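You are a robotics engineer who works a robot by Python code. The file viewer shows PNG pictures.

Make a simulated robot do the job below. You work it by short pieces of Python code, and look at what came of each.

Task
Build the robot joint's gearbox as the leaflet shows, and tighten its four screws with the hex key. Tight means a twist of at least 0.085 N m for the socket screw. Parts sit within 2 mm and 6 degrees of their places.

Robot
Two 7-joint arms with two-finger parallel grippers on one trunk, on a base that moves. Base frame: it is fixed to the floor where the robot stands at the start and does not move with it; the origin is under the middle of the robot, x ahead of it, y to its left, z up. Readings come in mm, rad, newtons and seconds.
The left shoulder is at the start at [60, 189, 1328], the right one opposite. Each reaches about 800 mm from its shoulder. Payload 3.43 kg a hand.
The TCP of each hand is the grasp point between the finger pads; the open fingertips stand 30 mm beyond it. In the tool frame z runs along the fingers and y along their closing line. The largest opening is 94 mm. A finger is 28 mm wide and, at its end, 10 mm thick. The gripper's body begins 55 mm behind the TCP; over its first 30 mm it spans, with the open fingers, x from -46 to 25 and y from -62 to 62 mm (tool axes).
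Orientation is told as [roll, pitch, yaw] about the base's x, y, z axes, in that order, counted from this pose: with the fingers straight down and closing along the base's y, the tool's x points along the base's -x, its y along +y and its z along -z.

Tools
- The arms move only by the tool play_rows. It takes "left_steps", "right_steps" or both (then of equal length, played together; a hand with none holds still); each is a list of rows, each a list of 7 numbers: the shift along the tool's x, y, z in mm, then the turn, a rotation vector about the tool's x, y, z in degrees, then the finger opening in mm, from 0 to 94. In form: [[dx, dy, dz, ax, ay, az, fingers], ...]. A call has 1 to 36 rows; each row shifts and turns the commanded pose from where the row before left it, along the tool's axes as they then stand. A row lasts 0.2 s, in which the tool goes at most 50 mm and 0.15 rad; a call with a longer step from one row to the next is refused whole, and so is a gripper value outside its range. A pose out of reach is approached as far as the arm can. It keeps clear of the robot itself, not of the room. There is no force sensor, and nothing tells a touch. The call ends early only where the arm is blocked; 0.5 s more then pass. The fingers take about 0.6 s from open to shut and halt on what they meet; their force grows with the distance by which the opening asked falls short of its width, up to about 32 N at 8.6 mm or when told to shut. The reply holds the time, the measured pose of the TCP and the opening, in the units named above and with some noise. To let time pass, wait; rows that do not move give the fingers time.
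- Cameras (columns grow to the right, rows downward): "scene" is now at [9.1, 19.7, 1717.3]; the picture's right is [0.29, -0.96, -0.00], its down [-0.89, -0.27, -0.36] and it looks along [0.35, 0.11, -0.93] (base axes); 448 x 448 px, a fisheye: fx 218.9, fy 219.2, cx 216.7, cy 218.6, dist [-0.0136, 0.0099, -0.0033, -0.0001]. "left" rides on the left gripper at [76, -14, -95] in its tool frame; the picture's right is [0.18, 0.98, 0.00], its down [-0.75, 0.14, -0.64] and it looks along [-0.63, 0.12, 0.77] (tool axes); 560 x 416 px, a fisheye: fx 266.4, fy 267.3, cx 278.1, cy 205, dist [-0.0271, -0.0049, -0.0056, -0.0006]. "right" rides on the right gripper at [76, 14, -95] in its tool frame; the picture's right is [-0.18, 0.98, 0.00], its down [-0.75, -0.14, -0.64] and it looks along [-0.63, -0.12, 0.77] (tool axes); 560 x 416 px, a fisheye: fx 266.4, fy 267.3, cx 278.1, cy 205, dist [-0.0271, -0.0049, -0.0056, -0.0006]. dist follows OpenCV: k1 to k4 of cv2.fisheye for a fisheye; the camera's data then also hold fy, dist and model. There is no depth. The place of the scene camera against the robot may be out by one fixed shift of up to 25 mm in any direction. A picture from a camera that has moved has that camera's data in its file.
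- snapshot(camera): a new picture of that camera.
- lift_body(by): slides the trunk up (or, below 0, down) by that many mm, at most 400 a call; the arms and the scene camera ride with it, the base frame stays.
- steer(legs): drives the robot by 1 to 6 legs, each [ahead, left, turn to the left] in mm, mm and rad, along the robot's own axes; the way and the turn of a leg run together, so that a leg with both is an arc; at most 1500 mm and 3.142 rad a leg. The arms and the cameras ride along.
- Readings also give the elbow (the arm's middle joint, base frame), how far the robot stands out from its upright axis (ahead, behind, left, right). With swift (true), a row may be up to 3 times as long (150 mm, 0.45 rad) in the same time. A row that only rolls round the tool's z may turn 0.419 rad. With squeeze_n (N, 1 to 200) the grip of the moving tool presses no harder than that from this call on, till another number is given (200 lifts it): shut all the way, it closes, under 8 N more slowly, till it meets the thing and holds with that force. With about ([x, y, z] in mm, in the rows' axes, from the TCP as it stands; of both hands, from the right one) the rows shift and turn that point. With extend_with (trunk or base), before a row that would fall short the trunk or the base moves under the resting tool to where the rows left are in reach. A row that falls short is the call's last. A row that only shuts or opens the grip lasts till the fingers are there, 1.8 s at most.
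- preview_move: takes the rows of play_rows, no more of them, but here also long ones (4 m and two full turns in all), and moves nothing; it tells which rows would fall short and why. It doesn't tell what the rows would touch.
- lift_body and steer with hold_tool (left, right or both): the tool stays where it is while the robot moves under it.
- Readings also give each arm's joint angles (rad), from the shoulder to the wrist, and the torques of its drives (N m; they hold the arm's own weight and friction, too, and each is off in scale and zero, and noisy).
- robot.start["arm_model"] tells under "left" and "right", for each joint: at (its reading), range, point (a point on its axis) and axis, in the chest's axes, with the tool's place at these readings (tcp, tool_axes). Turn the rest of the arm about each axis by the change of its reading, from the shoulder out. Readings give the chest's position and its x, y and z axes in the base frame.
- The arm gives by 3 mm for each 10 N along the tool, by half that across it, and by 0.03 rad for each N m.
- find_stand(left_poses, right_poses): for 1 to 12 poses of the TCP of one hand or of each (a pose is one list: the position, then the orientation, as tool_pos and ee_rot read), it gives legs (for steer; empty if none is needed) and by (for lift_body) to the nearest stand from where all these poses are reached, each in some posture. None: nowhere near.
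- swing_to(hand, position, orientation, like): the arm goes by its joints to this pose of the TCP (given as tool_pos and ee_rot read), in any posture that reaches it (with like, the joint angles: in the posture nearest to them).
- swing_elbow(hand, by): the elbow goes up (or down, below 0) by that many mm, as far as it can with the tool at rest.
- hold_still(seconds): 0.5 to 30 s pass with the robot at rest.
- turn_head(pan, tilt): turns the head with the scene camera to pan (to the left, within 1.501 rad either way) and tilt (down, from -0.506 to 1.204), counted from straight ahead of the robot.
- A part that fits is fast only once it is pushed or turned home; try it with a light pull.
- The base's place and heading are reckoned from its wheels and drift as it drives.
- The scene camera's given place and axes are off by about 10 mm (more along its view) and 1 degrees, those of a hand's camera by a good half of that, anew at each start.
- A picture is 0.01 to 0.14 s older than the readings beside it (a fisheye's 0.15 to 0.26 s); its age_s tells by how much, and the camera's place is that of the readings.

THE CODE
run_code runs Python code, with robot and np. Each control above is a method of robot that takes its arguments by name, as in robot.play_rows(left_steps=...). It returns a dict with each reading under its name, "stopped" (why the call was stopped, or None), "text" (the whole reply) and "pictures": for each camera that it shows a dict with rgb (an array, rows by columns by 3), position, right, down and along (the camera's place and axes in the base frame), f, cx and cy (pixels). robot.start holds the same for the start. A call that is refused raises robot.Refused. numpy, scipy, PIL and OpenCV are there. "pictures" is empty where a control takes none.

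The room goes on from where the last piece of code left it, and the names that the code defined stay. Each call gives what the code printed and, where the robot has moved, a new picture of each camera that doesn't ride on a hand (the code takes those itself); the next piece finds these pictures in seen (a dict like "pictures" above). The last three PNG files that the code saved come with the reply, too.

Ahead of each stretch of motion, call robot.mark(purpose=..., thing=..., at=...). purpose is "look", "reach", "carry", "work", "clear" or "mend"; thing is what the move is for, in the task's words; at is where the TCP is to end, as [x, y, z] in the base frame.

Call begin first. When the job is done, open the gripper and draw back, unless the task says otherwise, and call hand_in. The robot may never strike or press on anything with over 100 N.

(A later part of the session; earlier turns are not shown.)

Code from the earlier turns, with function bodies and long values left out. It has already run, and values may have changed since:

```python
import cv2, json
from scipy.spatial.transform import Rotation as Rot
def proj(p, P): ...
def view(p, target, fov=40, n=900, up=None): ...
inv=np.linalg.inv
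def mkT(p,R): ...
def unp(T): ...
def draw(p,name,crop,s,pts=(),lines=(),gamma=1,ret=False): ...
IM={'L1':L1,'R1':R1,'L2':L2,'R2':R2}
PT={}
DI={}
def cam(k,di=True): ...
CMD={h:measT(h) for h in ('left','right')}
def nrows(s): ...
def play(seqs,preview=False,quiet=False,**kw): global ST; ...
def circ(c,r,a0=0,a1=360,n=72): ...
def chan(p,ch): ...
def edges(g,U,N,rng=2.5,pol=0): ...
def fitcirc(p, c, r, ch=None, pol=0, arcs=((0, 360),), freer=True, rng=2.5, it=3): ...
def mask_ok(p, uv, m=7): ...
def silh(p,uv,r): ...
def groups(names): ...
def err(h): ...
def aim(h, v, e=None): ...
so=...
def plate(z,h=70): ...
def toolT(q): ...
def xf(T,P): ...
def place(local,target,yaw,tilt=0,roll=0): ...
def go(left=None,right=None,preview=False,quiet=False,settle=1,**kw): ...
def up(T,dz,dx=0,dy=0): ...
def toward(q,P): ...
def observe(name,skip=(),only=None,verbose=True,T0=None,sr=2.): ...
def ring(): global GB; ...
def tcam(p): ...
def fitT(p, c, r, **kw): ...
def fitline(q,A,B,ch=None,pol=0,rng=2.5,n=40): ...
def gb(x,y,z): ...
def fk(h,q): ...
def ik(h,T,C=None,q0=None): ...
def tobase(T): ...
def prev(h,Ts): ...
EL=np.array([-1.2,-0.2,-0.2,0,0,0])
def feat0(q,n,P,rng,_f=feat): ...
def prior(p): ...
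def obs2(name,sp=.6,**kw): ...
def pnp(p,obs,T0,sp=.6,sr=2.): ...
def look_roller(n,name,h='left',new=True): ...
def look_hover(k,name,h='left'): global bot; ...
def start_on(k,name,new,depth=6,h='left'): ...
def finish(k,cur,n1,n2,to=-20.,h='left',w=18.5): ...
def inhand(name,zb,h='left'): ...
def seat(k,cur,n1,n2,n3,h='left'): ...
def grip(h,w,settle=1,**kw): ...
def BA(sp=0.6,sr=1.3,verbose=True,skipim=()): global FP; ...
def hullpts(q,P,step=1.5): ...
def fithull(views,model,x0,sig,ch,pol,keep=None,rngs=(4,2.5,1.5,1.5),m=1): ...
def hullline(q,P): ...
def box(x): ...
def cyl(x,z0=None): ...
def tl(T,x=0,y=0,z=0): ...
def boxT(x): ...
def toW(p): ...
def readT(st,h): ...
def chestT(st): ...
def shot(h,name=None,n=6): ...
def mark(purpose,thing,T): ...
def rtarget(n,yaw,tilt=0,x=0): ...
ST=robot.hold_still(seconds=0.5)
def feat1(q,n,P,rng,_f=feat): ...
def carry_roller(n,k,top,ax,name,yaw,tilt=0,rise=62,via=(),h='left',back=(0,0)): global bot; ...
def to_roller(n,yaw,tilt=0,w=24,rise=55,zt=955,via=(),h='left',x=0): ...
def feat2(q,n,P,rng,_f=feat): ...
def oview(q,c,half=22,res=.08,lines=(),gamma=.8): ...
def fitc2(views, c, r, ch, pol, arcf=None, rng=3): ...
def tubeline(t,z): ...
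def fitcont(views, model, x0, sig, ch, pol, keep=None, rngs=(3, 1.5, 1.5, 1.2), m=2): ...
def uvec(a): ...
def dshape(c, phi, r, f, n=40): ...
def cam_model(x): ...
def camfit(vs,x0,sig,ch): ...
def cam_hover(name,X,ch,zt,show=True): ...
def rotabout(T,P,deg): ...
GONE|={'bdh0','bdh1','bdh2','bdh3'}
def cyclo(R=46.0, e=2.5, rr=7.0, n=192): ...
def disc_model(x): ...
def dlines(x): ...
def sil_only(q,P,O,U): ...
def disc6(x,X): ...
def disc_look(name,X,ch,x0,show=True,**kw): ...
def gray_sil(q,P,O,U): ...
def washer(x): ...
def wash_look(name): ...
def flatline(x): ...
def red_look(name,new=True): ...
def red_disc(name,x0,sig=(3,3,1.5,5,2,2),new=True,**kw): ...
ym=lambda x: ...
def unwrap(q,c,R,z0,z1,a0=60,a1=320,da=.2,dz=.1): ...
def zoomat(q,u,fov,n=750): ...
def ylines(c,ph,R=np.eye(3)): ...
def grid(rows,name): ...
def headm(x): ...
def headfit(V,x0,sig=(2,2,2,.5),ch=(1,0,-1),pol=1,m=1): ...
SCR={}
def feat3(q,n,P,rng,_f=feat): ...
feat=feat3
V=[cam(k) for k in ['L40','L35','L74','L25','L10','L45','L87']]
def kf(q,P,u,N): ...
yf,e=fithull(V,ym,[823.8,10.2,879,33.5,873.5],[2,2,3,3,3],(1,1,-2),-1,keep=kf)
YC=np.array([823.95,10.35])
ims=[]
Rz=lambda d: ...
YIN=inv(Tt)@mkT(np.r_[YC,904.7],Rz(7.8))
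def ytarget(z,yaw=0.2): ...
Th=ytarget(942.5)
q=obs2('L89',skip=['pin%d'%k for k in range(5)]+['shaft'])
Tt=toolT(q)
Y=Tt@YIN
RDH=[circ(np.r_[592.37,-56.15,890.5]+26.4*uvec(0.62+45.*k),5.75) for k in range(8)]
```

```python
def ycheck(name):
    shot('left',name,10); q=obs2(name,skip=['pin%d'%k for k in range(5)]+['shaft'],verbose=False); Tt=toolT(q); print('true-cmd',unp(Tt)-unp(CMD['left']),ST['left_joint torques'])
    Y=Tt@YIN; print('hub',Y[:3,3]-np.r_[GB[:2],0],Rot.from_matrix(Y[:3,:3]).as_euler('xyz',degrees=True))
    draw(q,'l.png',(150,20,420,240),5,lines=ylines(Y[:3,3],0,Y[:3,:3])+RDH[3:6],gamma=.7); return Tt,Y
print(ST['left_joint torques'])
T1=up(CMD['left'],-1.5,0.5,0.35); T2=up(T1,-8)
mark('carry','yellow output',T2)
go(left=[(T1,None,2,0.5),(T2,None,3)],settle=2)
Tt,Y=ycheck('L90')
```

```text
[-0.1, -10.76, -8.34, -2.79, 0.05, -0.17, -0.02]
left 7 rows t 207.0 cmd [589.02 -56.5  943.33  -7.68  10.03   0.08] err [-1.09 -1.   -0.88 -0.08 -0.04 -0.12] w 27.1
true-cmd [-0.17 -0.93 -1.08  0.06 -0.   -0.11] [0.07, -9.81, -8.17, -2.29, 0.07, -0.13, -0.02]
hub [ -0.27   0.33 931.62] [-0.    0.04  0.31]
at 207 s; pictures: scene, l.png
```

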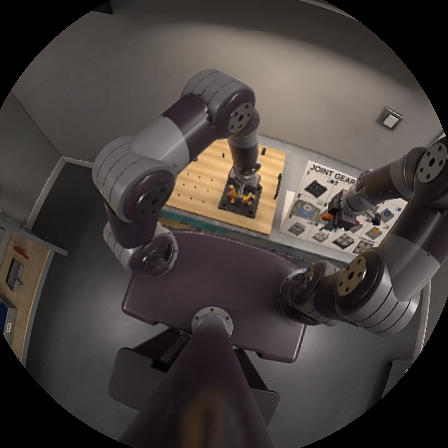

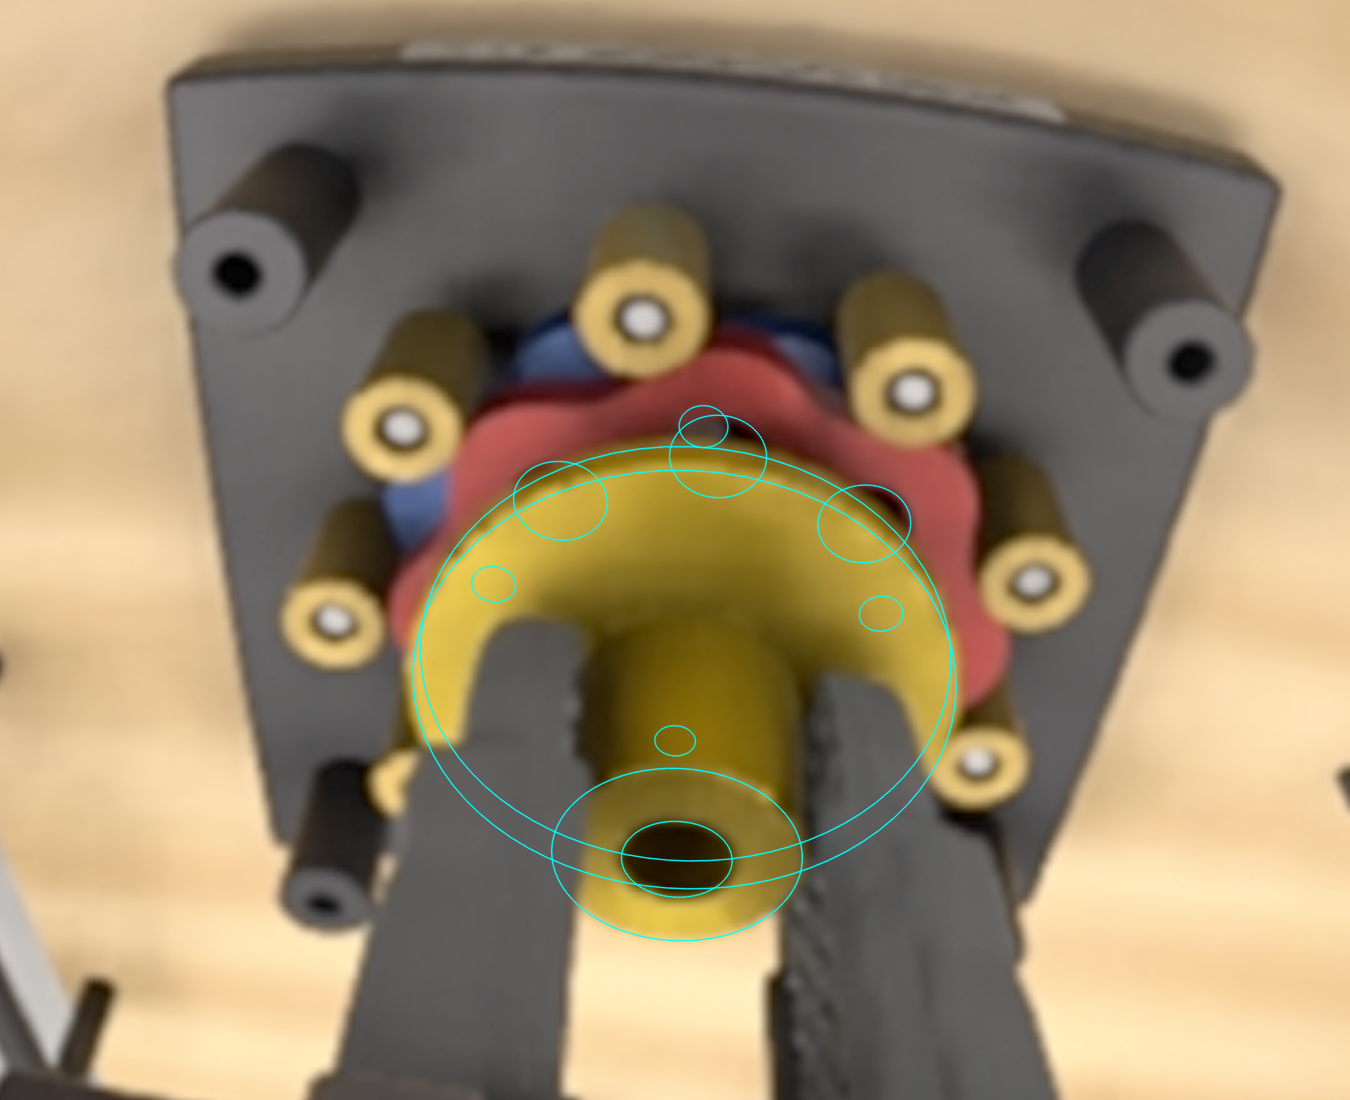

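```python
T1=up(CMD['left'],-1.2,0.25,-0.4); T2=up(T1,-8)
mark('carry','yellow output',T2)
go(left=[(T1,None,2,0.5),(T2,None,3)],settle=2)
Tt,Y=ycheck('L91')
def ysame(a,b):
    A=IM[a]['rgb'][95:215,235:335].astype(np.float32).mean(2); B=IM[b]['rgb'][95:215,235:335].astype(np.float32).mean(2); return cv2.phaseCorrelate(A,B)
print(fitcirc(cam('L91'),Y[:3,3],6,(1,1,0),1)[0]-Y[:3,3])
```

```text
left 7 rows t 208.9 cmd [589.27 -56.9  934.13  -7.68  10.03   0.08] err [-0.9  -0.63  0.88 -0.08  0.18 -0.08] w 27.1
true-cmd [-0.12 -0.85 -0.26  0.04  0.24  0.02] [0.44, -10.52, -7.77, -2.16, 0.03, -0.23, 0.0]
hub [  0.07   0.02 923.25] [ 0.09 -0.21  0.31]
[0.21 0.14 0.  ]
at 209 s; pictures: scene, l.png
```

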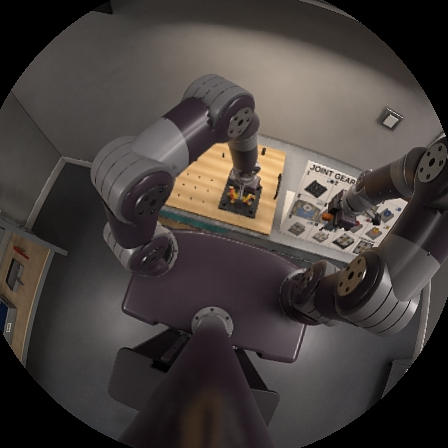

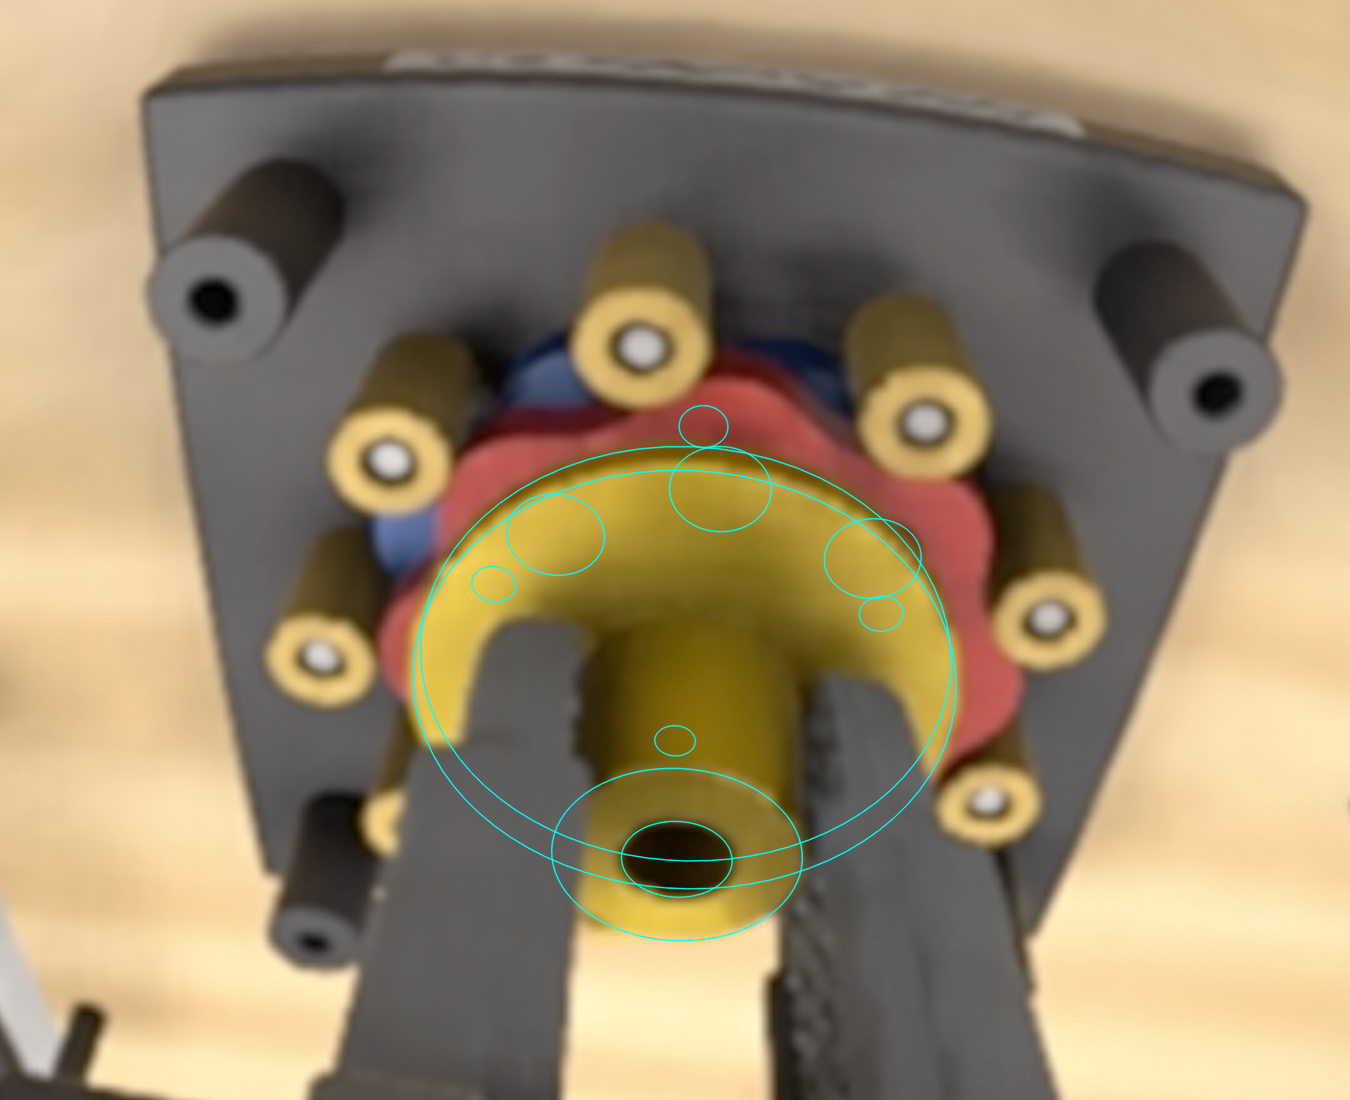

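```python
T=up(CMD['left'],-2.0)
play({'left':[(T,0)]*2},quiet=True)
mark('clear','yellow output',T)
play({'left':[(T,44)]*3})
Tt,Y=ycheck('L92')
q=cam('L92'); 
cc,r,e=fitcirc(q,np.r_[GB[:2],922],6,(1,1,0),1); print(cc,r,e)
c=np.array([801,298,872.]); L=[]
for k,p in IM.items():
    q_=cam(k); u=proj(q_,c); d=q_['position']-c
    if mask_ok(q_,u,3) and np.linalg.norm(d)<520: L.append((round(np.linalg.norm(d)),k,k in DI,np.round(d).tolist(),np.round(u).tolist()))
for l in sorted(L): print(l)
```

```text
left 3 rows t 210.6 cmd [589.27 -56.9  932.13  -7.68  10.03   0.08] err [-1.03 -0.57  0.07 -0.06  0.28  0.02] w 44.5
true-cmd [-0.66 -0.79 -0.51  0.07  0.26  0.05] [0.27, -10.15, -8.07, -2.17, 0.06, -0.16, -0.03]
hub [ -0.47   0.09 921.01] [ 0.11 -0.24  0.34]
[593.49 -58.4  922.  ] 6.340350271627001 0.16584404782750387
(207, 'L25', True, [-78.0, -152.0, 117.0], [504.0, 166.0])
(207, 'L26g', True, [-78.0, -152.0, 117.0], [504.0, 166.0])
(247, 'L74', True, [-103.0, -190.0, 120.0], [458.0, 252.0])
(248, 'L75', True, [-103.0, -190.0, 121.0], [458.0, 252.0])
(306, 'L15', True, [-160.0, -228.0, 126.0], [496.0, 250.0])
(306, 'L16g', True, [-160.0, -228.0, 126.0], [496.0, 251.0])
(342, 'L87', True, [-81.0, -306.0, 131.0], [538.0, 204.0])
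(343, 'L88', True, [-81.0, -306.0, 131.0], [539.0, 204.0])
(366, 'L20', True, [-188.0, -288.0, 126.0], [543.0, 230.0])
(366, 'L21g', True, [-188.0, -288.0, 126.0], [543.0, 231.0])
(386, 'L30', True, [-285.0, -144.0, 216.0], [397.0, 258.0])
(386, 'L31', False, [-285.0, -145.0, 216.0], [398.0, 257.0])
(427, 'L9', True, [-276.0, -293.0, 140.0], [530.0, 253.0])
(428, 'L8', True, [-276.0, -295.0, 143.0], [529.0, 251.0])
(433, 'L7', True, [-276.0, -294.0, 156.0], [526.0, 244.0])
(435, 'L13', True, [-254.0, -323.0, 144.0], [530.0, 251.0])
(436, 'L14', True, [-255.0, -323.0, 144.0], [530.0, 251.0])
(439, 'L12', True, [-254.0, -323.0, 157.0], [526.0, 244.0])
(439, 'L6', True, [-277.0, -296.0, 170.0], [521.0, 236.0])
(441, 'L67', True, [-375.0, -199.0, 121.0], [464.0, 319.0])
(441, 'L68', True, [-376.0, -199.0, 119.0], [463.0, 320.0])
(442, 'L69', True, [-376.0, -199.0, 119.0], [463.0, 320.0])
(446, 'L11', True, [-254.0, -323.0, 174.0], [521.0, 237.0])
(455, 'L18', True, [-248.0, -353.0, 144.0], [542.0, 244.0])
(456, 'L19', True, [-248.0, -354.0, 145.0], [541.0, 244.0])
(460, 'L17', True, [-249.0, -353.0, 158.0], [537.0, 238.0])
(464, 'L16', True, [-247.0, -354.0, 170.0], [535.0, 232.0])
(466, 'L43', True, [-330.0, -304.0, 125.0], [490.0, 272.0])
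(466, 'L44', True, [-330.0, -304.0, 126.0], [490.0, 272.0])
(470, 'L42', True, [-330.0, -304.0, 139.0], [488.0, 264.0])
(470, 'L78', True, [-292.0, -329.0, 166.0], [543.0, 225.0])
(471, 'L77', True, [-291.0, -329.0, 172.0], [542.0, 223.0])
(472, 'L72', True, [-293.0, -340.0, 145.0], [537.0, 253.0])
(472, 'L73', False, [-294.0, -340.0, 144.0], [538.0, 253.0])
(473, 'L41', True, [-330.0, -303.0, 151.0], [485.0, 258.0])
(473, 'L76', True, [-290.0, -330.0, 176.0], [542.0, 220.0])
(474, 'L85', True, [-293.0, -338.0, 158.0], [531.0, 250.0])
(474, 'L86', True, [-292.0, -338.0, 159.0], [531.0, 248.0])
(475, 'L84', True, [-294.0, -338.0, 159.0], [531.0, 250.0])
(476, 'L83', True, [-293.0, -338.0, 165.0], [530.0, 247.0])
(478, 'L32', True, [-285.0, -317.0, 215.0], [485.0, 246.0])
(479, 'L71', True, [-293.0, -340.0, 165.0], [531.0, 243.0])
(481, 'L70', True, [-292.0, -340.0, 173.0], [530.0, 240.0])
(485, 'L2', True, [-336.0, -150.0, 317.0], [327.0, 245.0])
(501, 'L91', True, [-314.0, -361.0, 149.0], [482.0, 271.0])
(501, 'L92', True, [-315.0, -361.0, 147.0], [482.0, 272.0])
(502, 'L65', True, [-292.0, -377.0, 157.0], [462.0, 307.0])
(502, 'L66', True, [-292.0, -377.0, 158.0], [463.0, 307.0])
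(504, 'L64', True, [-291.0, -378.0, 164.0], [461.0, 304.0])
(504, 'L90', True, [-314.0, -361.0, 158.0], [481.0, 268.0])
(508, 'L89', True, [-315.0, -361.0, 168.0], [479.0, 262.0])
(514, 'L38', True, [-362.0, -345.0, 119.0], [516.0, 262.0])
(515, 'L39', True, [-362.0, -347.0, 120.0], [516.0, 262.0])
(518, 'L37', True, [-362.0, -345.0, 136.0], [513.0, 254.0])
at 211 s; pictures: scene, l.png
```

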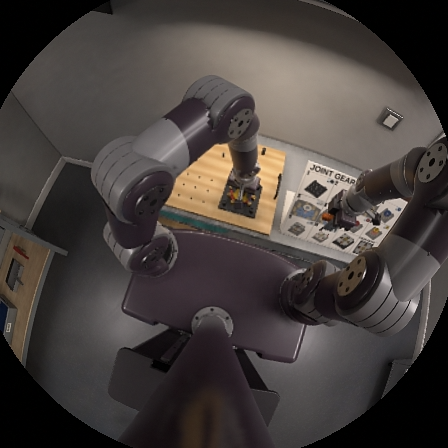

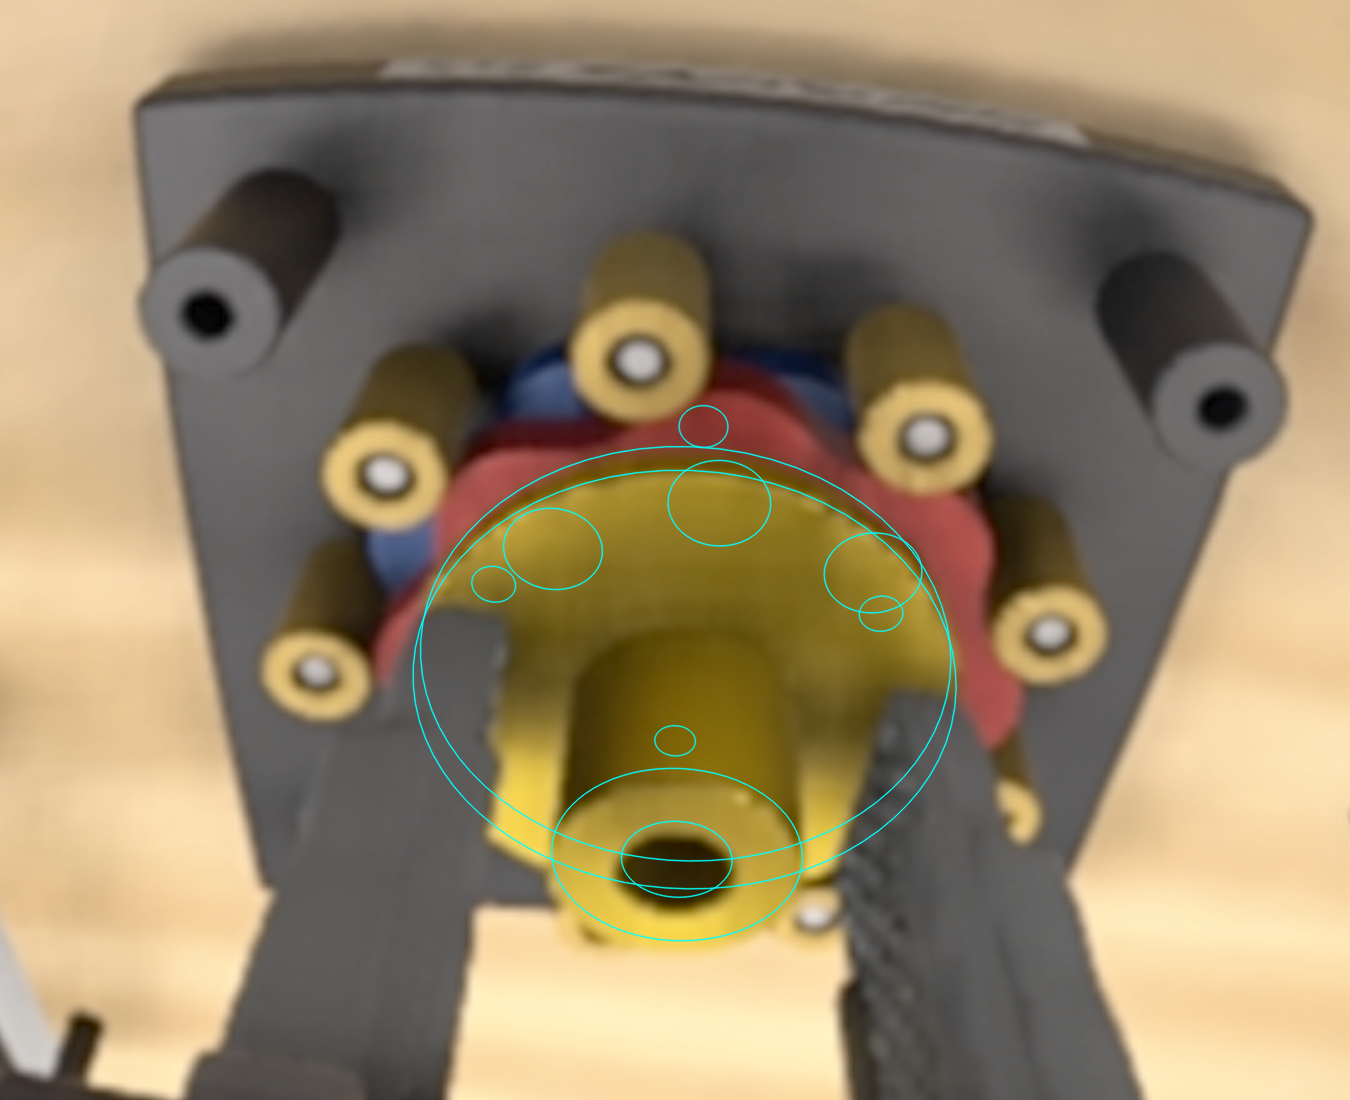

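```python
GONE.add('yhub') if isinstance(GONE,set) else GONE.append('yhub')
ks=['L25','L74','L15','L87','L30','L2']
ims=[]
for k in ks:
    q_=cam(k); d=np.linalg.norm(q_['position']-c)
    im=view(q_,c,fov=2*np.degrees(np.arctan(100/d)),n=560,up=[0,0,1.]); im=np.ascontiguousarray((255*(im/255.)**.9).astype(np.uint8)); cv2.putText(im,k,(10,30),0,1,(255,0,0),2); ims.append(im)
grid([ims[:3],ims[3:]],'y.png')
```

```text
at 211 s; pictures: y.png
```

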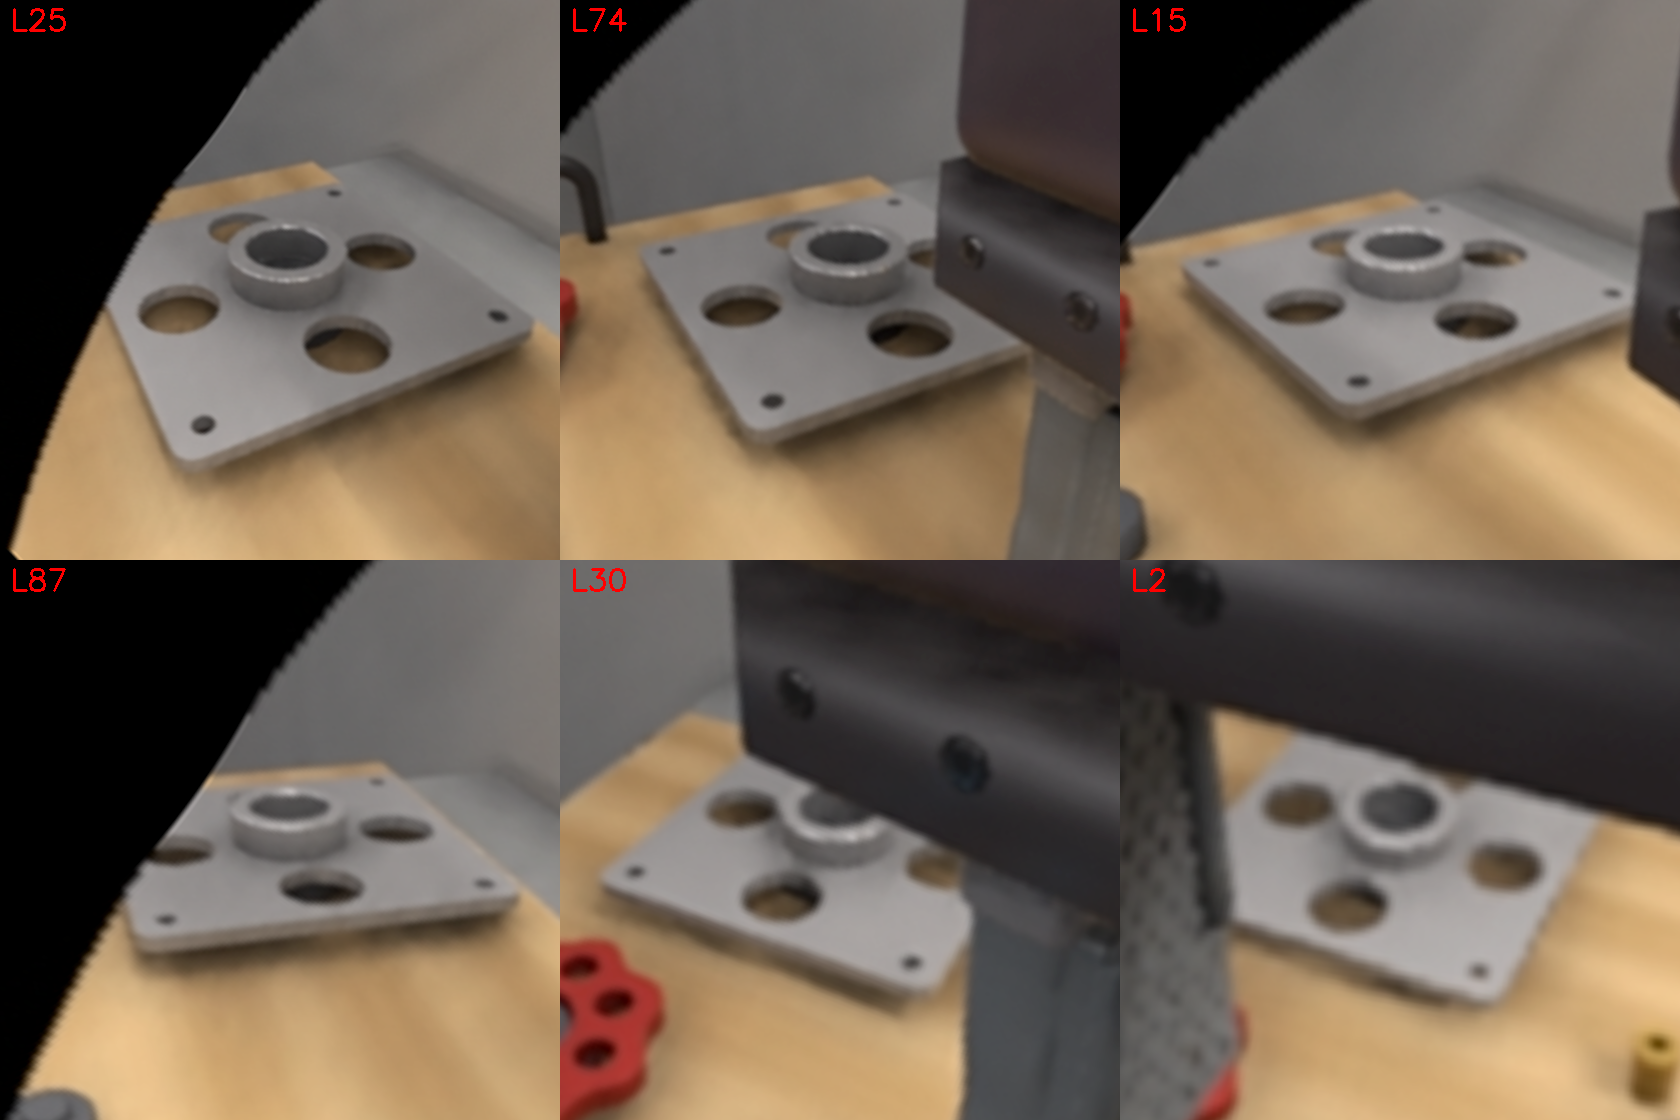

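```python
ims=[]
for k in ['L25','L74','L15','L87','L30','L81']:
    im=oview(cam(k),np.array([801,298,871.]),half=84,res=.3,lines=[circ([801+a,298+b,871],3) for a in (-52,52) for b in (-52,52)]); cv2.putText(im,k,(10,30),0,1,(255,0,0),2); ims.append(im)
grid([ims[:3],ims[3:]],'y.png')
```

```text
at 211 s; pictures: y.png
```

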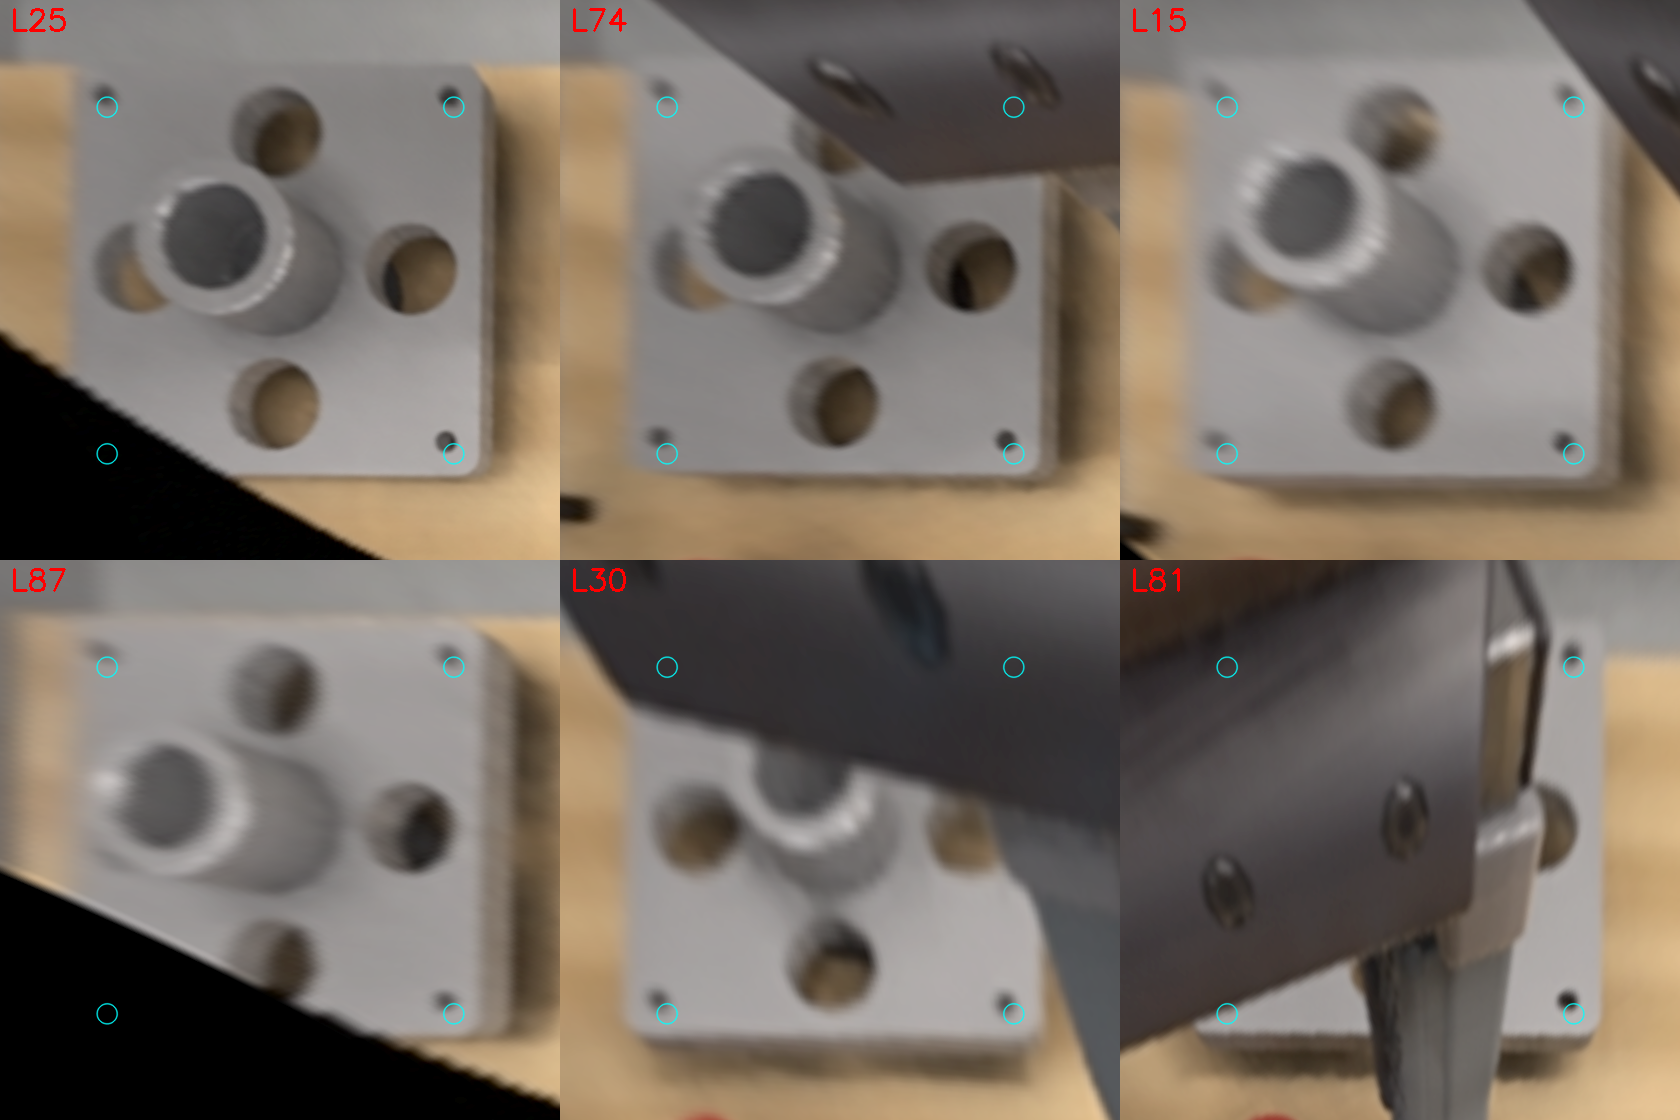

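```python
def covm(x,parts='hw'):
    # x: centre, top z, yaw, rx, ry, window R, window r, hole r, hole offset
    R=Rot.from_euler('zyx',[x[3],x[5],x[4]],degrees=True).as_matrix(); a=np.arange(0,360,10.); b=np.arange(0,360,20.); P=[];O=[]
    if 'w' in parts:
        for k in range(4): P.append(x[6]*uvec(90.*k)+x[7]*uvec(a)); O.append(-uvec(a))
    if 'h' in parts:
        for s,t in ((-1,-1),(1,-1),(1,1),(-1,1)): P.append(np.array([s*x[9],t*x[9],0])+x[8]*uvec(b)); O.append(-uvec(b))
    return np.concatenate(P)@R.T+x[:3],np.concatenate(O)@R.T
V=[cam(k) for k in ['L25','L74','L15','L87','L30','L81']]
def kc(q,P,O,U):
    # not hidden by the hub
    d=q['position']-P; ok=np.ones(len(P),bool)
    for z in (876,880,885): ok&=np.linalg.norm((P+d*((z-P[:,2])/d[:,2])[:,None])[:,:2]-[804.5,299.8],axis=1)>23
    return ok
CV,e=fitcont(V,covm,[804.5,299.8,871,-0.7,0,0,41,13.3,3,52],[3,3,3,3,.1,.1,2,2,1,.5],(1/3,1/3,1/3),-1,keep=kc); print(CV,e)
print('bore',fitc2(V[:4],[804.5,299.8,884.5],14,None,1))
hm=lambda x:np.r_[circ([x[0],x[1],x[2]],x[3],0,355,72),circ([x[0],x[1],872],x[3],0,355,72)]
ims=[]
for k in ['L25','L74','L15']:
    ims.append(oview(cam(k),np.array([804.5,299.8,884.5]),half=28,res=.1,lines=[circ([804.5,299.8,884.5],r) for r in (14,20)]))
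grid([ims],'y.png')
```

```text
[804.69 299.68 871.14  -0.39  -0.06   0.12  40.96  13.51   2.96  51.92] 0.19
bore (array([804.48, 299.31, 883.77,  13.9 ]), 0.32)
at 211 s; pictures: y.png
```

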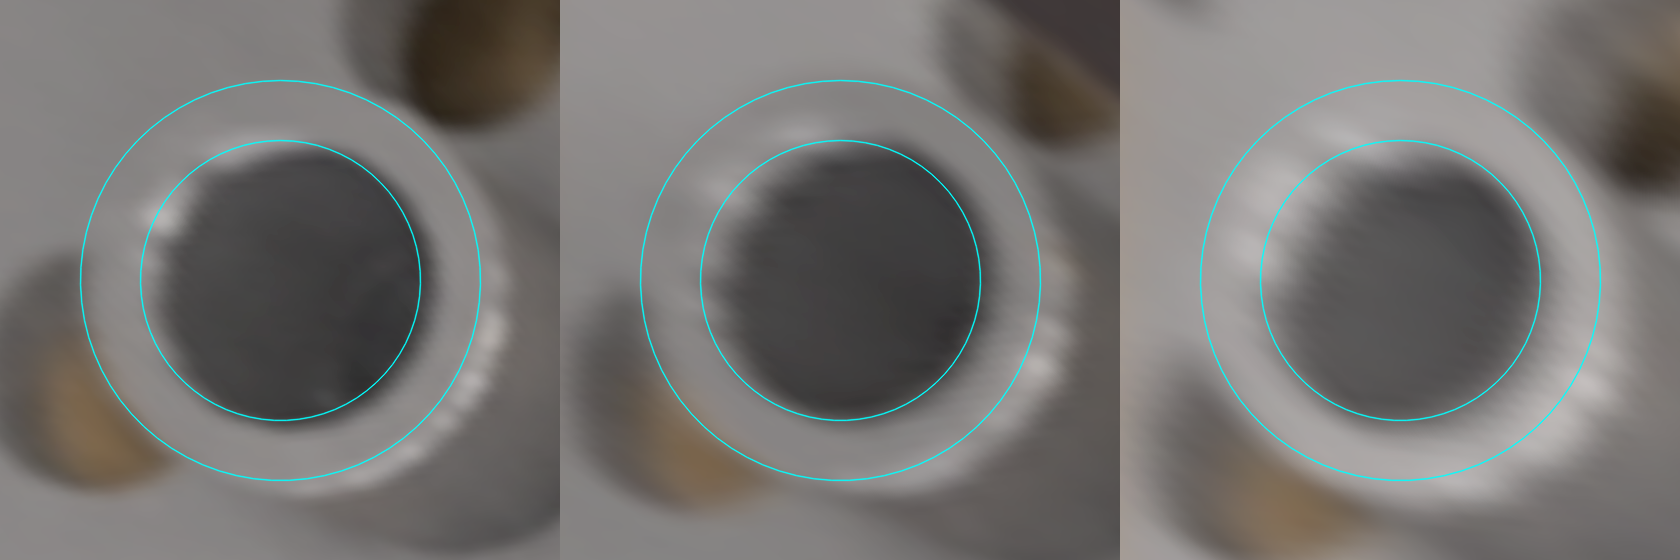

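```python
EL[:]=[0.3,-0.2,-0.3,0,0,0]
for tilt in (3,5,7):
    Tc=aim('left',unp(place(np.array([0,0,26.5]),[CV[0],CV[1],879.3],0,tilt)),EL); print(tilt,ik('left',Tc),ik('left',up(Tc,70,-10))[1])
Tc=aim('left',unp(place(np.array([0,0,26.5]),[CV[0],CV[1],879.3],0,6)),EL)
wp=[(up(CMD['left'],44,-6),None,25,20),(up(Tc,42,-8),58,48,30),(Tc,58,15)]
go(left=wp,preview=True)
```

```text
3 (array([ 0.36,  1.34,  0.16,  0.65,  0.02,  0.94, -0.37]), array([ 0., -0., -0., -0., -0., -0.])) [ 0. -0.  0. -0. -0. -0.]
5 (array([ 0.37,  1.29,  0.21,  0.7 ,  0.04,  0.87, -0.39]), array([ 0., -0., -0., -0., -0., -0.])) [ 0. -0. -0. -0. -0. -0.]
7 (array([ 0.37,  1.23,  0.26,  0.74,  0.06,  0.8 , -0.41]), array([ 0., -0., -0., -0., -0., -0.])) [ 0. -0. -0. -0. -0. -0.]
15 rows: every row is in reach
at 211 s; pictures: scene
```

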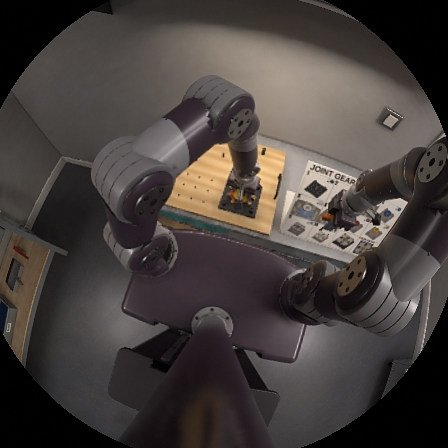

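```python
Tc=aim('left',unp(place(np.array([0,0,26.5]),[CV[0],CV[1],879.3],0,4)),EL)
wp=[(up(CMD['left'],48,-6),None,25,20),(up(Tc,44,-6),58,48,30),(Tc,58,14)]
mark('reach','cover',Tc)
go(left=wp,settle=3)
def kc2(cen):
    def f(q,P,O,U):
        d=q['position']-P; ok=np.ones(len(P),bool)
        for z in (5,9,14): ok&=np.linalg.norm((P+d*((cen[2]+z-P[:,2])/d[:,2])[:,None])[:,:2]-cen[:2],axis=1)>23
        return ok
    return f
def cover_fit(q,x0,sig=(3,3,2,3,1,1),parts='hw',pol=0,ch=(1/3,1/3,1/3)):
    x,e=fitcont([q],lambda x:covm(np.r_[x,CV[6:]],parts),x0,sig,ch,pol,keep=kc2(np.array(x0[:3])),m=1); return x,e
def clines(x):
    P=covm(np.r_[x[:6],CV[6:]])[0]; return [P[36*k:36*k+36] for k in range(4)]+[P[144+18*k:162+18*k] for k in range(4)]+[circ(x[:3]+[0,0,13],r) for r in (14.5,20.5)]
shot('left','L93',8); q=obs2('L93'); Tt=toolT(q); print(unp(Tt)-unp(CMD['left']))
xc,e=cover_fit(q,CV[:6],sig=(3,3,2,3,.1,.1)); print(xc,e,xf(inv(Tt),xc[:3]+[0,0,8]))
draw(q,'l.png',(100,0,470,290),4,lines=clines(xc),gamma=.8)
```

```text
left 18 rows t 214.8 cmd [802.54 299.88 906.04   0.     4.     0.  ] err [-0.67  0.01 -0.38 -0.14  0.02 -0.27] w 57.5
L93 DI [-0.7   0.64  0.35 -0.28  2.55 -0.3 ] {}
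[ 0.1  -0.19 -0.14 -0.03  0.01 -0.18]
[805.16 298.55 870.63  -0.59  -0.06   0.12] 0.2 [-0.6  -1.06 27.37]
at 215 s; pictures: scene, l.png
```

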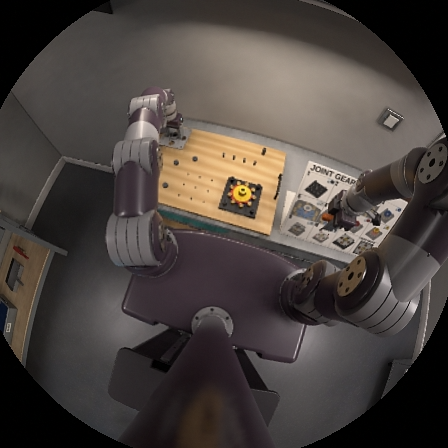

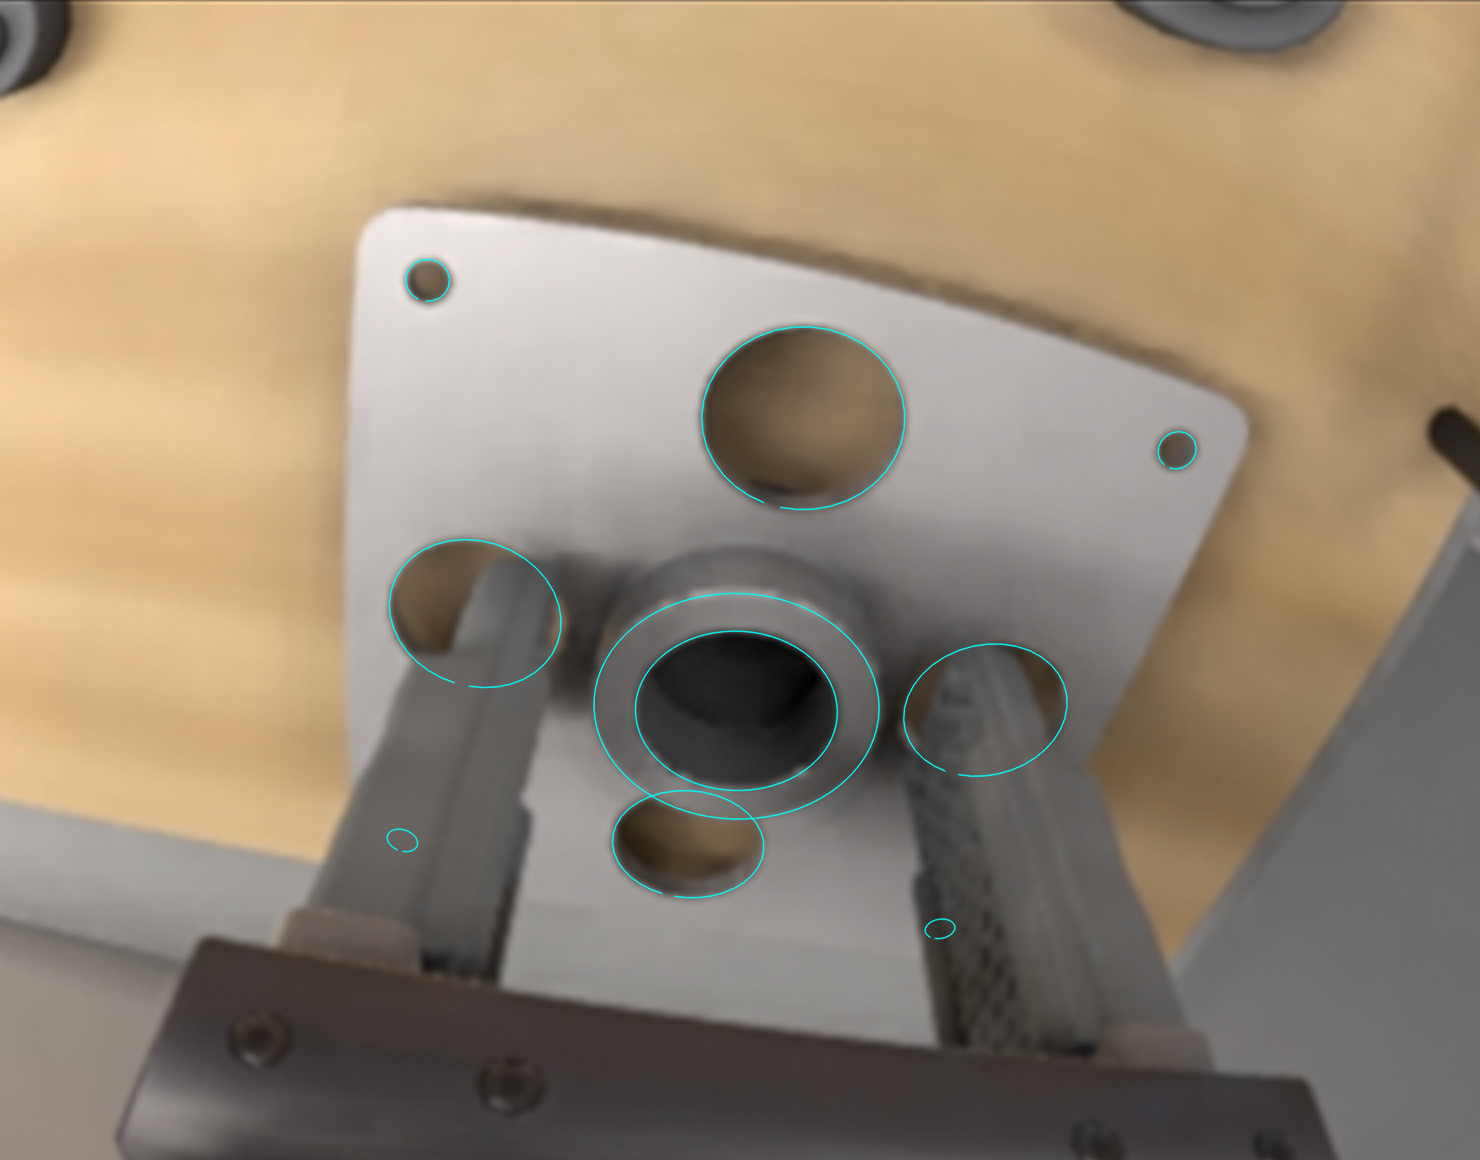

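```python
T=up(CMD['left'],-0.7,0.5,-1.0)
play({'left':[(T,47),(T,0),(T,0)]},squeeze_n=28)
shot('left','L94',8); q=obs2('L94'); Tt=toolT(q); print(unp(Tt)-unp(CMD['left']))
xc,e=cover_fit(q,np.r_[xc[:4],0,0],sig=(3,3,2,3,.1,.1)); print(xc,e,xf(inv(Tt),xc[:3]+[0,0,8]))
cT=lambda x:mkT(x[:3],Rot.from_euler('zyx',[x[3],x[5],x[4]],degrees=True).as_matrix())
def cX(T):
    e=Rot.from_matrix(T[:3,:3]).as_euler('zyx',degrees=True); return np.r_[T[:3,3],e[0],e[2],e[1]]
CIN=inv(Tt)@cT(xc)
EL[:]=[0.1,-0.9,-0.5,0,0.1,-0.1]
Th=aim('left',unp(cT(np.r_[GB[:2],933,-0.32,0,0])@inv(CIN)),EL); print(unp(Th))
assert 38<ST['left_gripper_width']<43
mark('carry','cover',Th)
go(left=[(up(CMD['left'],30),None,16,10),(up(CMD['left'],76,-25,-12),None,34,25),(up(Th,24),None,46,20),(Th,None,12)],settle=3)
def ccheck(name,sig=(2,2,1,2,1.5,1.5),verbose=False):
    shot('left',name,10); q=obs2(name,only='p',skip=['pin%d'%k for k in range(9)],verbose=verbose); Tt=toolT(q); print('true-cmd',unp(Tt)-unp(CMD['left']),ST['left_joint torques'])
    x0=cX(Tt@CIN); x,e=cover_fit(q,x0,sig=sig); o=np.r_[GB[:2],0,-0.32,0,0]; print('pred',x0-o,'fit',x-o,e)
    draw(q,'l.png',(100,0,470,290),4,lines=clines(x)+[circ(PT[n],2.8) for n in so],gamma=.8); return Tt,x
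Tt,xc=ccheck('L95',verbose=True)
```

```text
left 3 rows t 215.9 cmd [803.04 298.88 905.34   0.     4.     0.  ] err [ 0.54  0.7  -0.23 -0.11 -0.14 -0.36] w 41.3
L94 DI [-1.12 -0.42 -0.42 -1.21  2.64  0.16] {}
[ 0.21 -0.14 -0.07 -0.02 -0.1  -0.24]
[804.43 298.32 870.37  -0.64  -0.01   0.02] 0.2 [ 0.65 -0.31 26.91]
[591.43 -57.14 968.39   0.3    3.82  -0.12]
left 18 rows t 220.5 cmd [591.43 -57.14 968.39   0.3    3.82  -0.12] err [-1.46 -0.38  0.56 -0.38  0.11 -0.07] w 41.5
L95 DI [-0.84  1.2   1.18 -1.29  3.47 -0.43] {'p01': [-0.1, -0.2], 'p02': [0.0, -0.0], 'p10': [0.0, 0.1], 'p11': [0.0, 0.1], 'p12': [0.1, 0.1], 'p20': [-0.1, 0.2], 'p21': [-0.0, 0.0], 'p22': [0.1, 0.0]}
true-cmd [ 0.37 -0.4   0.68 -0.23  0.16  0.07] [0.16, -11.88, -8.1, -2.65, 0.0, -0.21, 0.01]
pred [  0.31   0.6  934.18  -0.22   0.17  -0.06] fit [  0.37   0.67 934.03  -0.21   0.11   0.12] 0.16
at 221 s; pictures: scene, l.png
```

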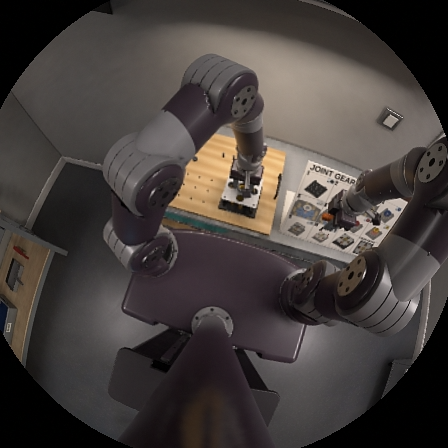

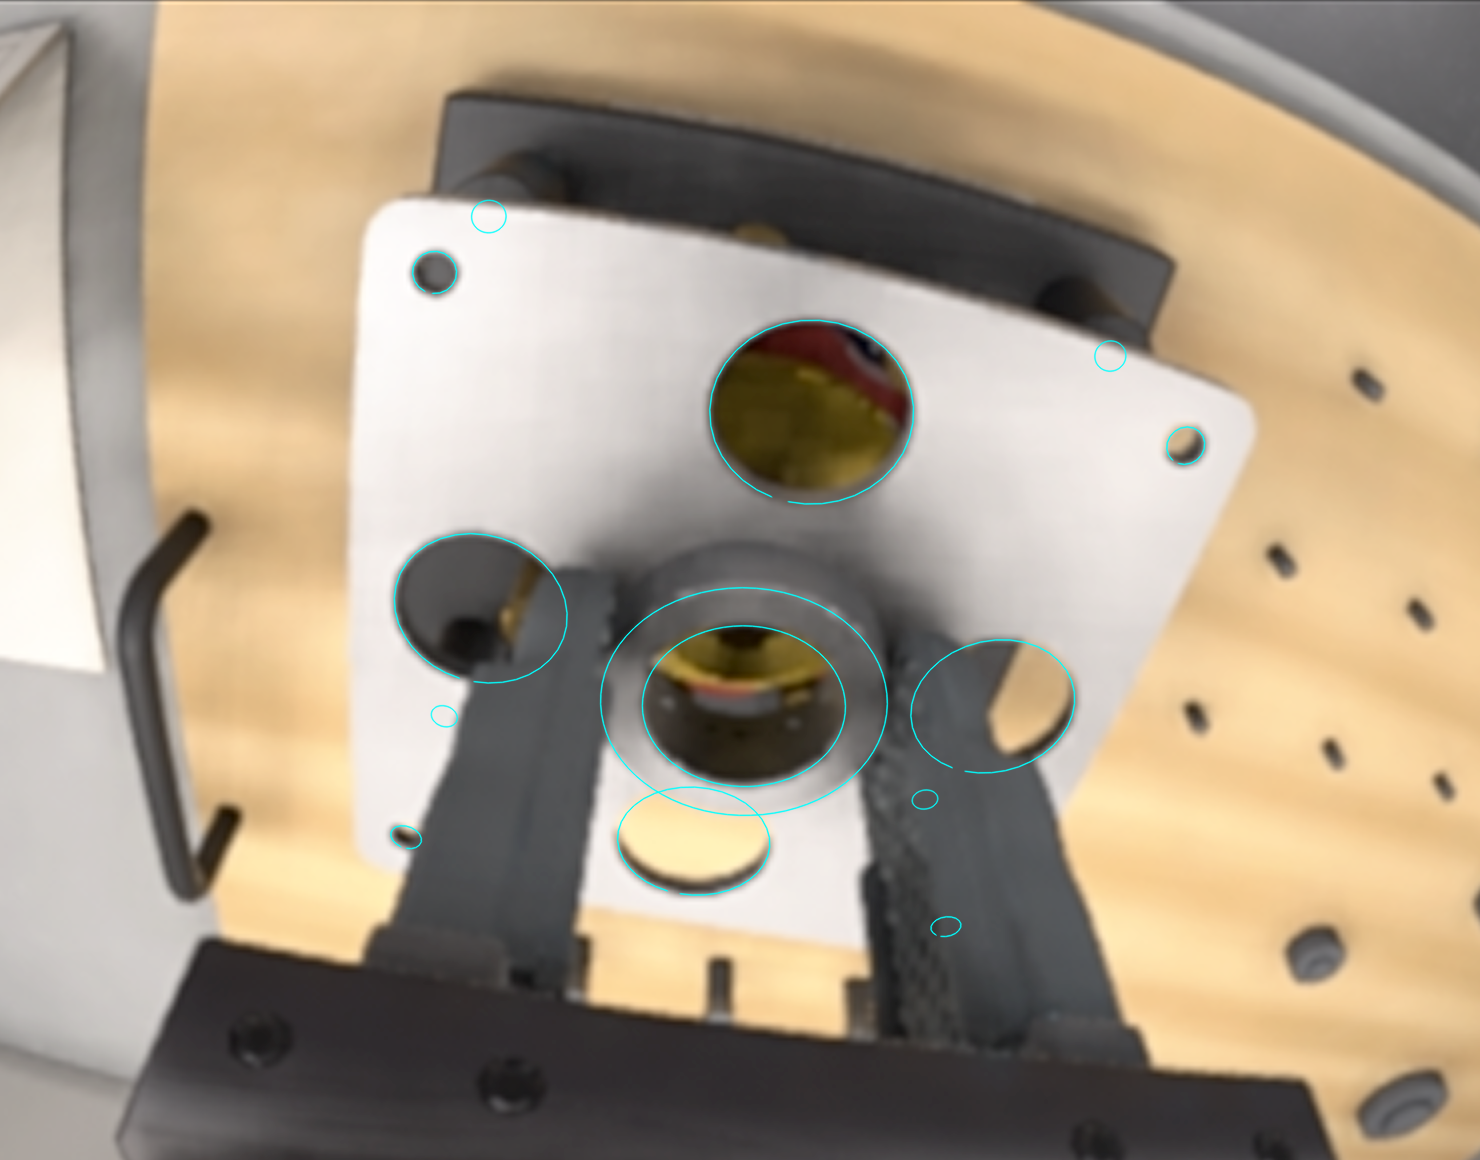

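```python
T1=up(rotabout(CMD['left'],np.r_[GB[:2],0],0.15),-3,-0.2,-0.55); T2=up(T1,-24)
mark('carry','cover',T2)
go(left=[(T1,None,3,1),(T2,None,5)],settle=2)
Tt,xc=ccheck('L96')
```

```text
left 10 rows t 222.6 cmd [591.23 -57.69 941.39   0.45   3.82  -0.12] err [ 0.76  0.11 -0.66 -0.    0.08  0.02] w 41.5
true-cmd [ 0.62 -0.52 -0.13  0.06  0.15  0.06] [0.17, -11.84, -8.29, -2.3, 0.11, -0.06, -0.04]
pred [  0.35  -0.07 906.37   0.22   0.16  -0.05] fit [  0.4    0.02 906.16   0.22  -0.05   0.64] 0.15
at 223 s; pictures: scene, l.png
```

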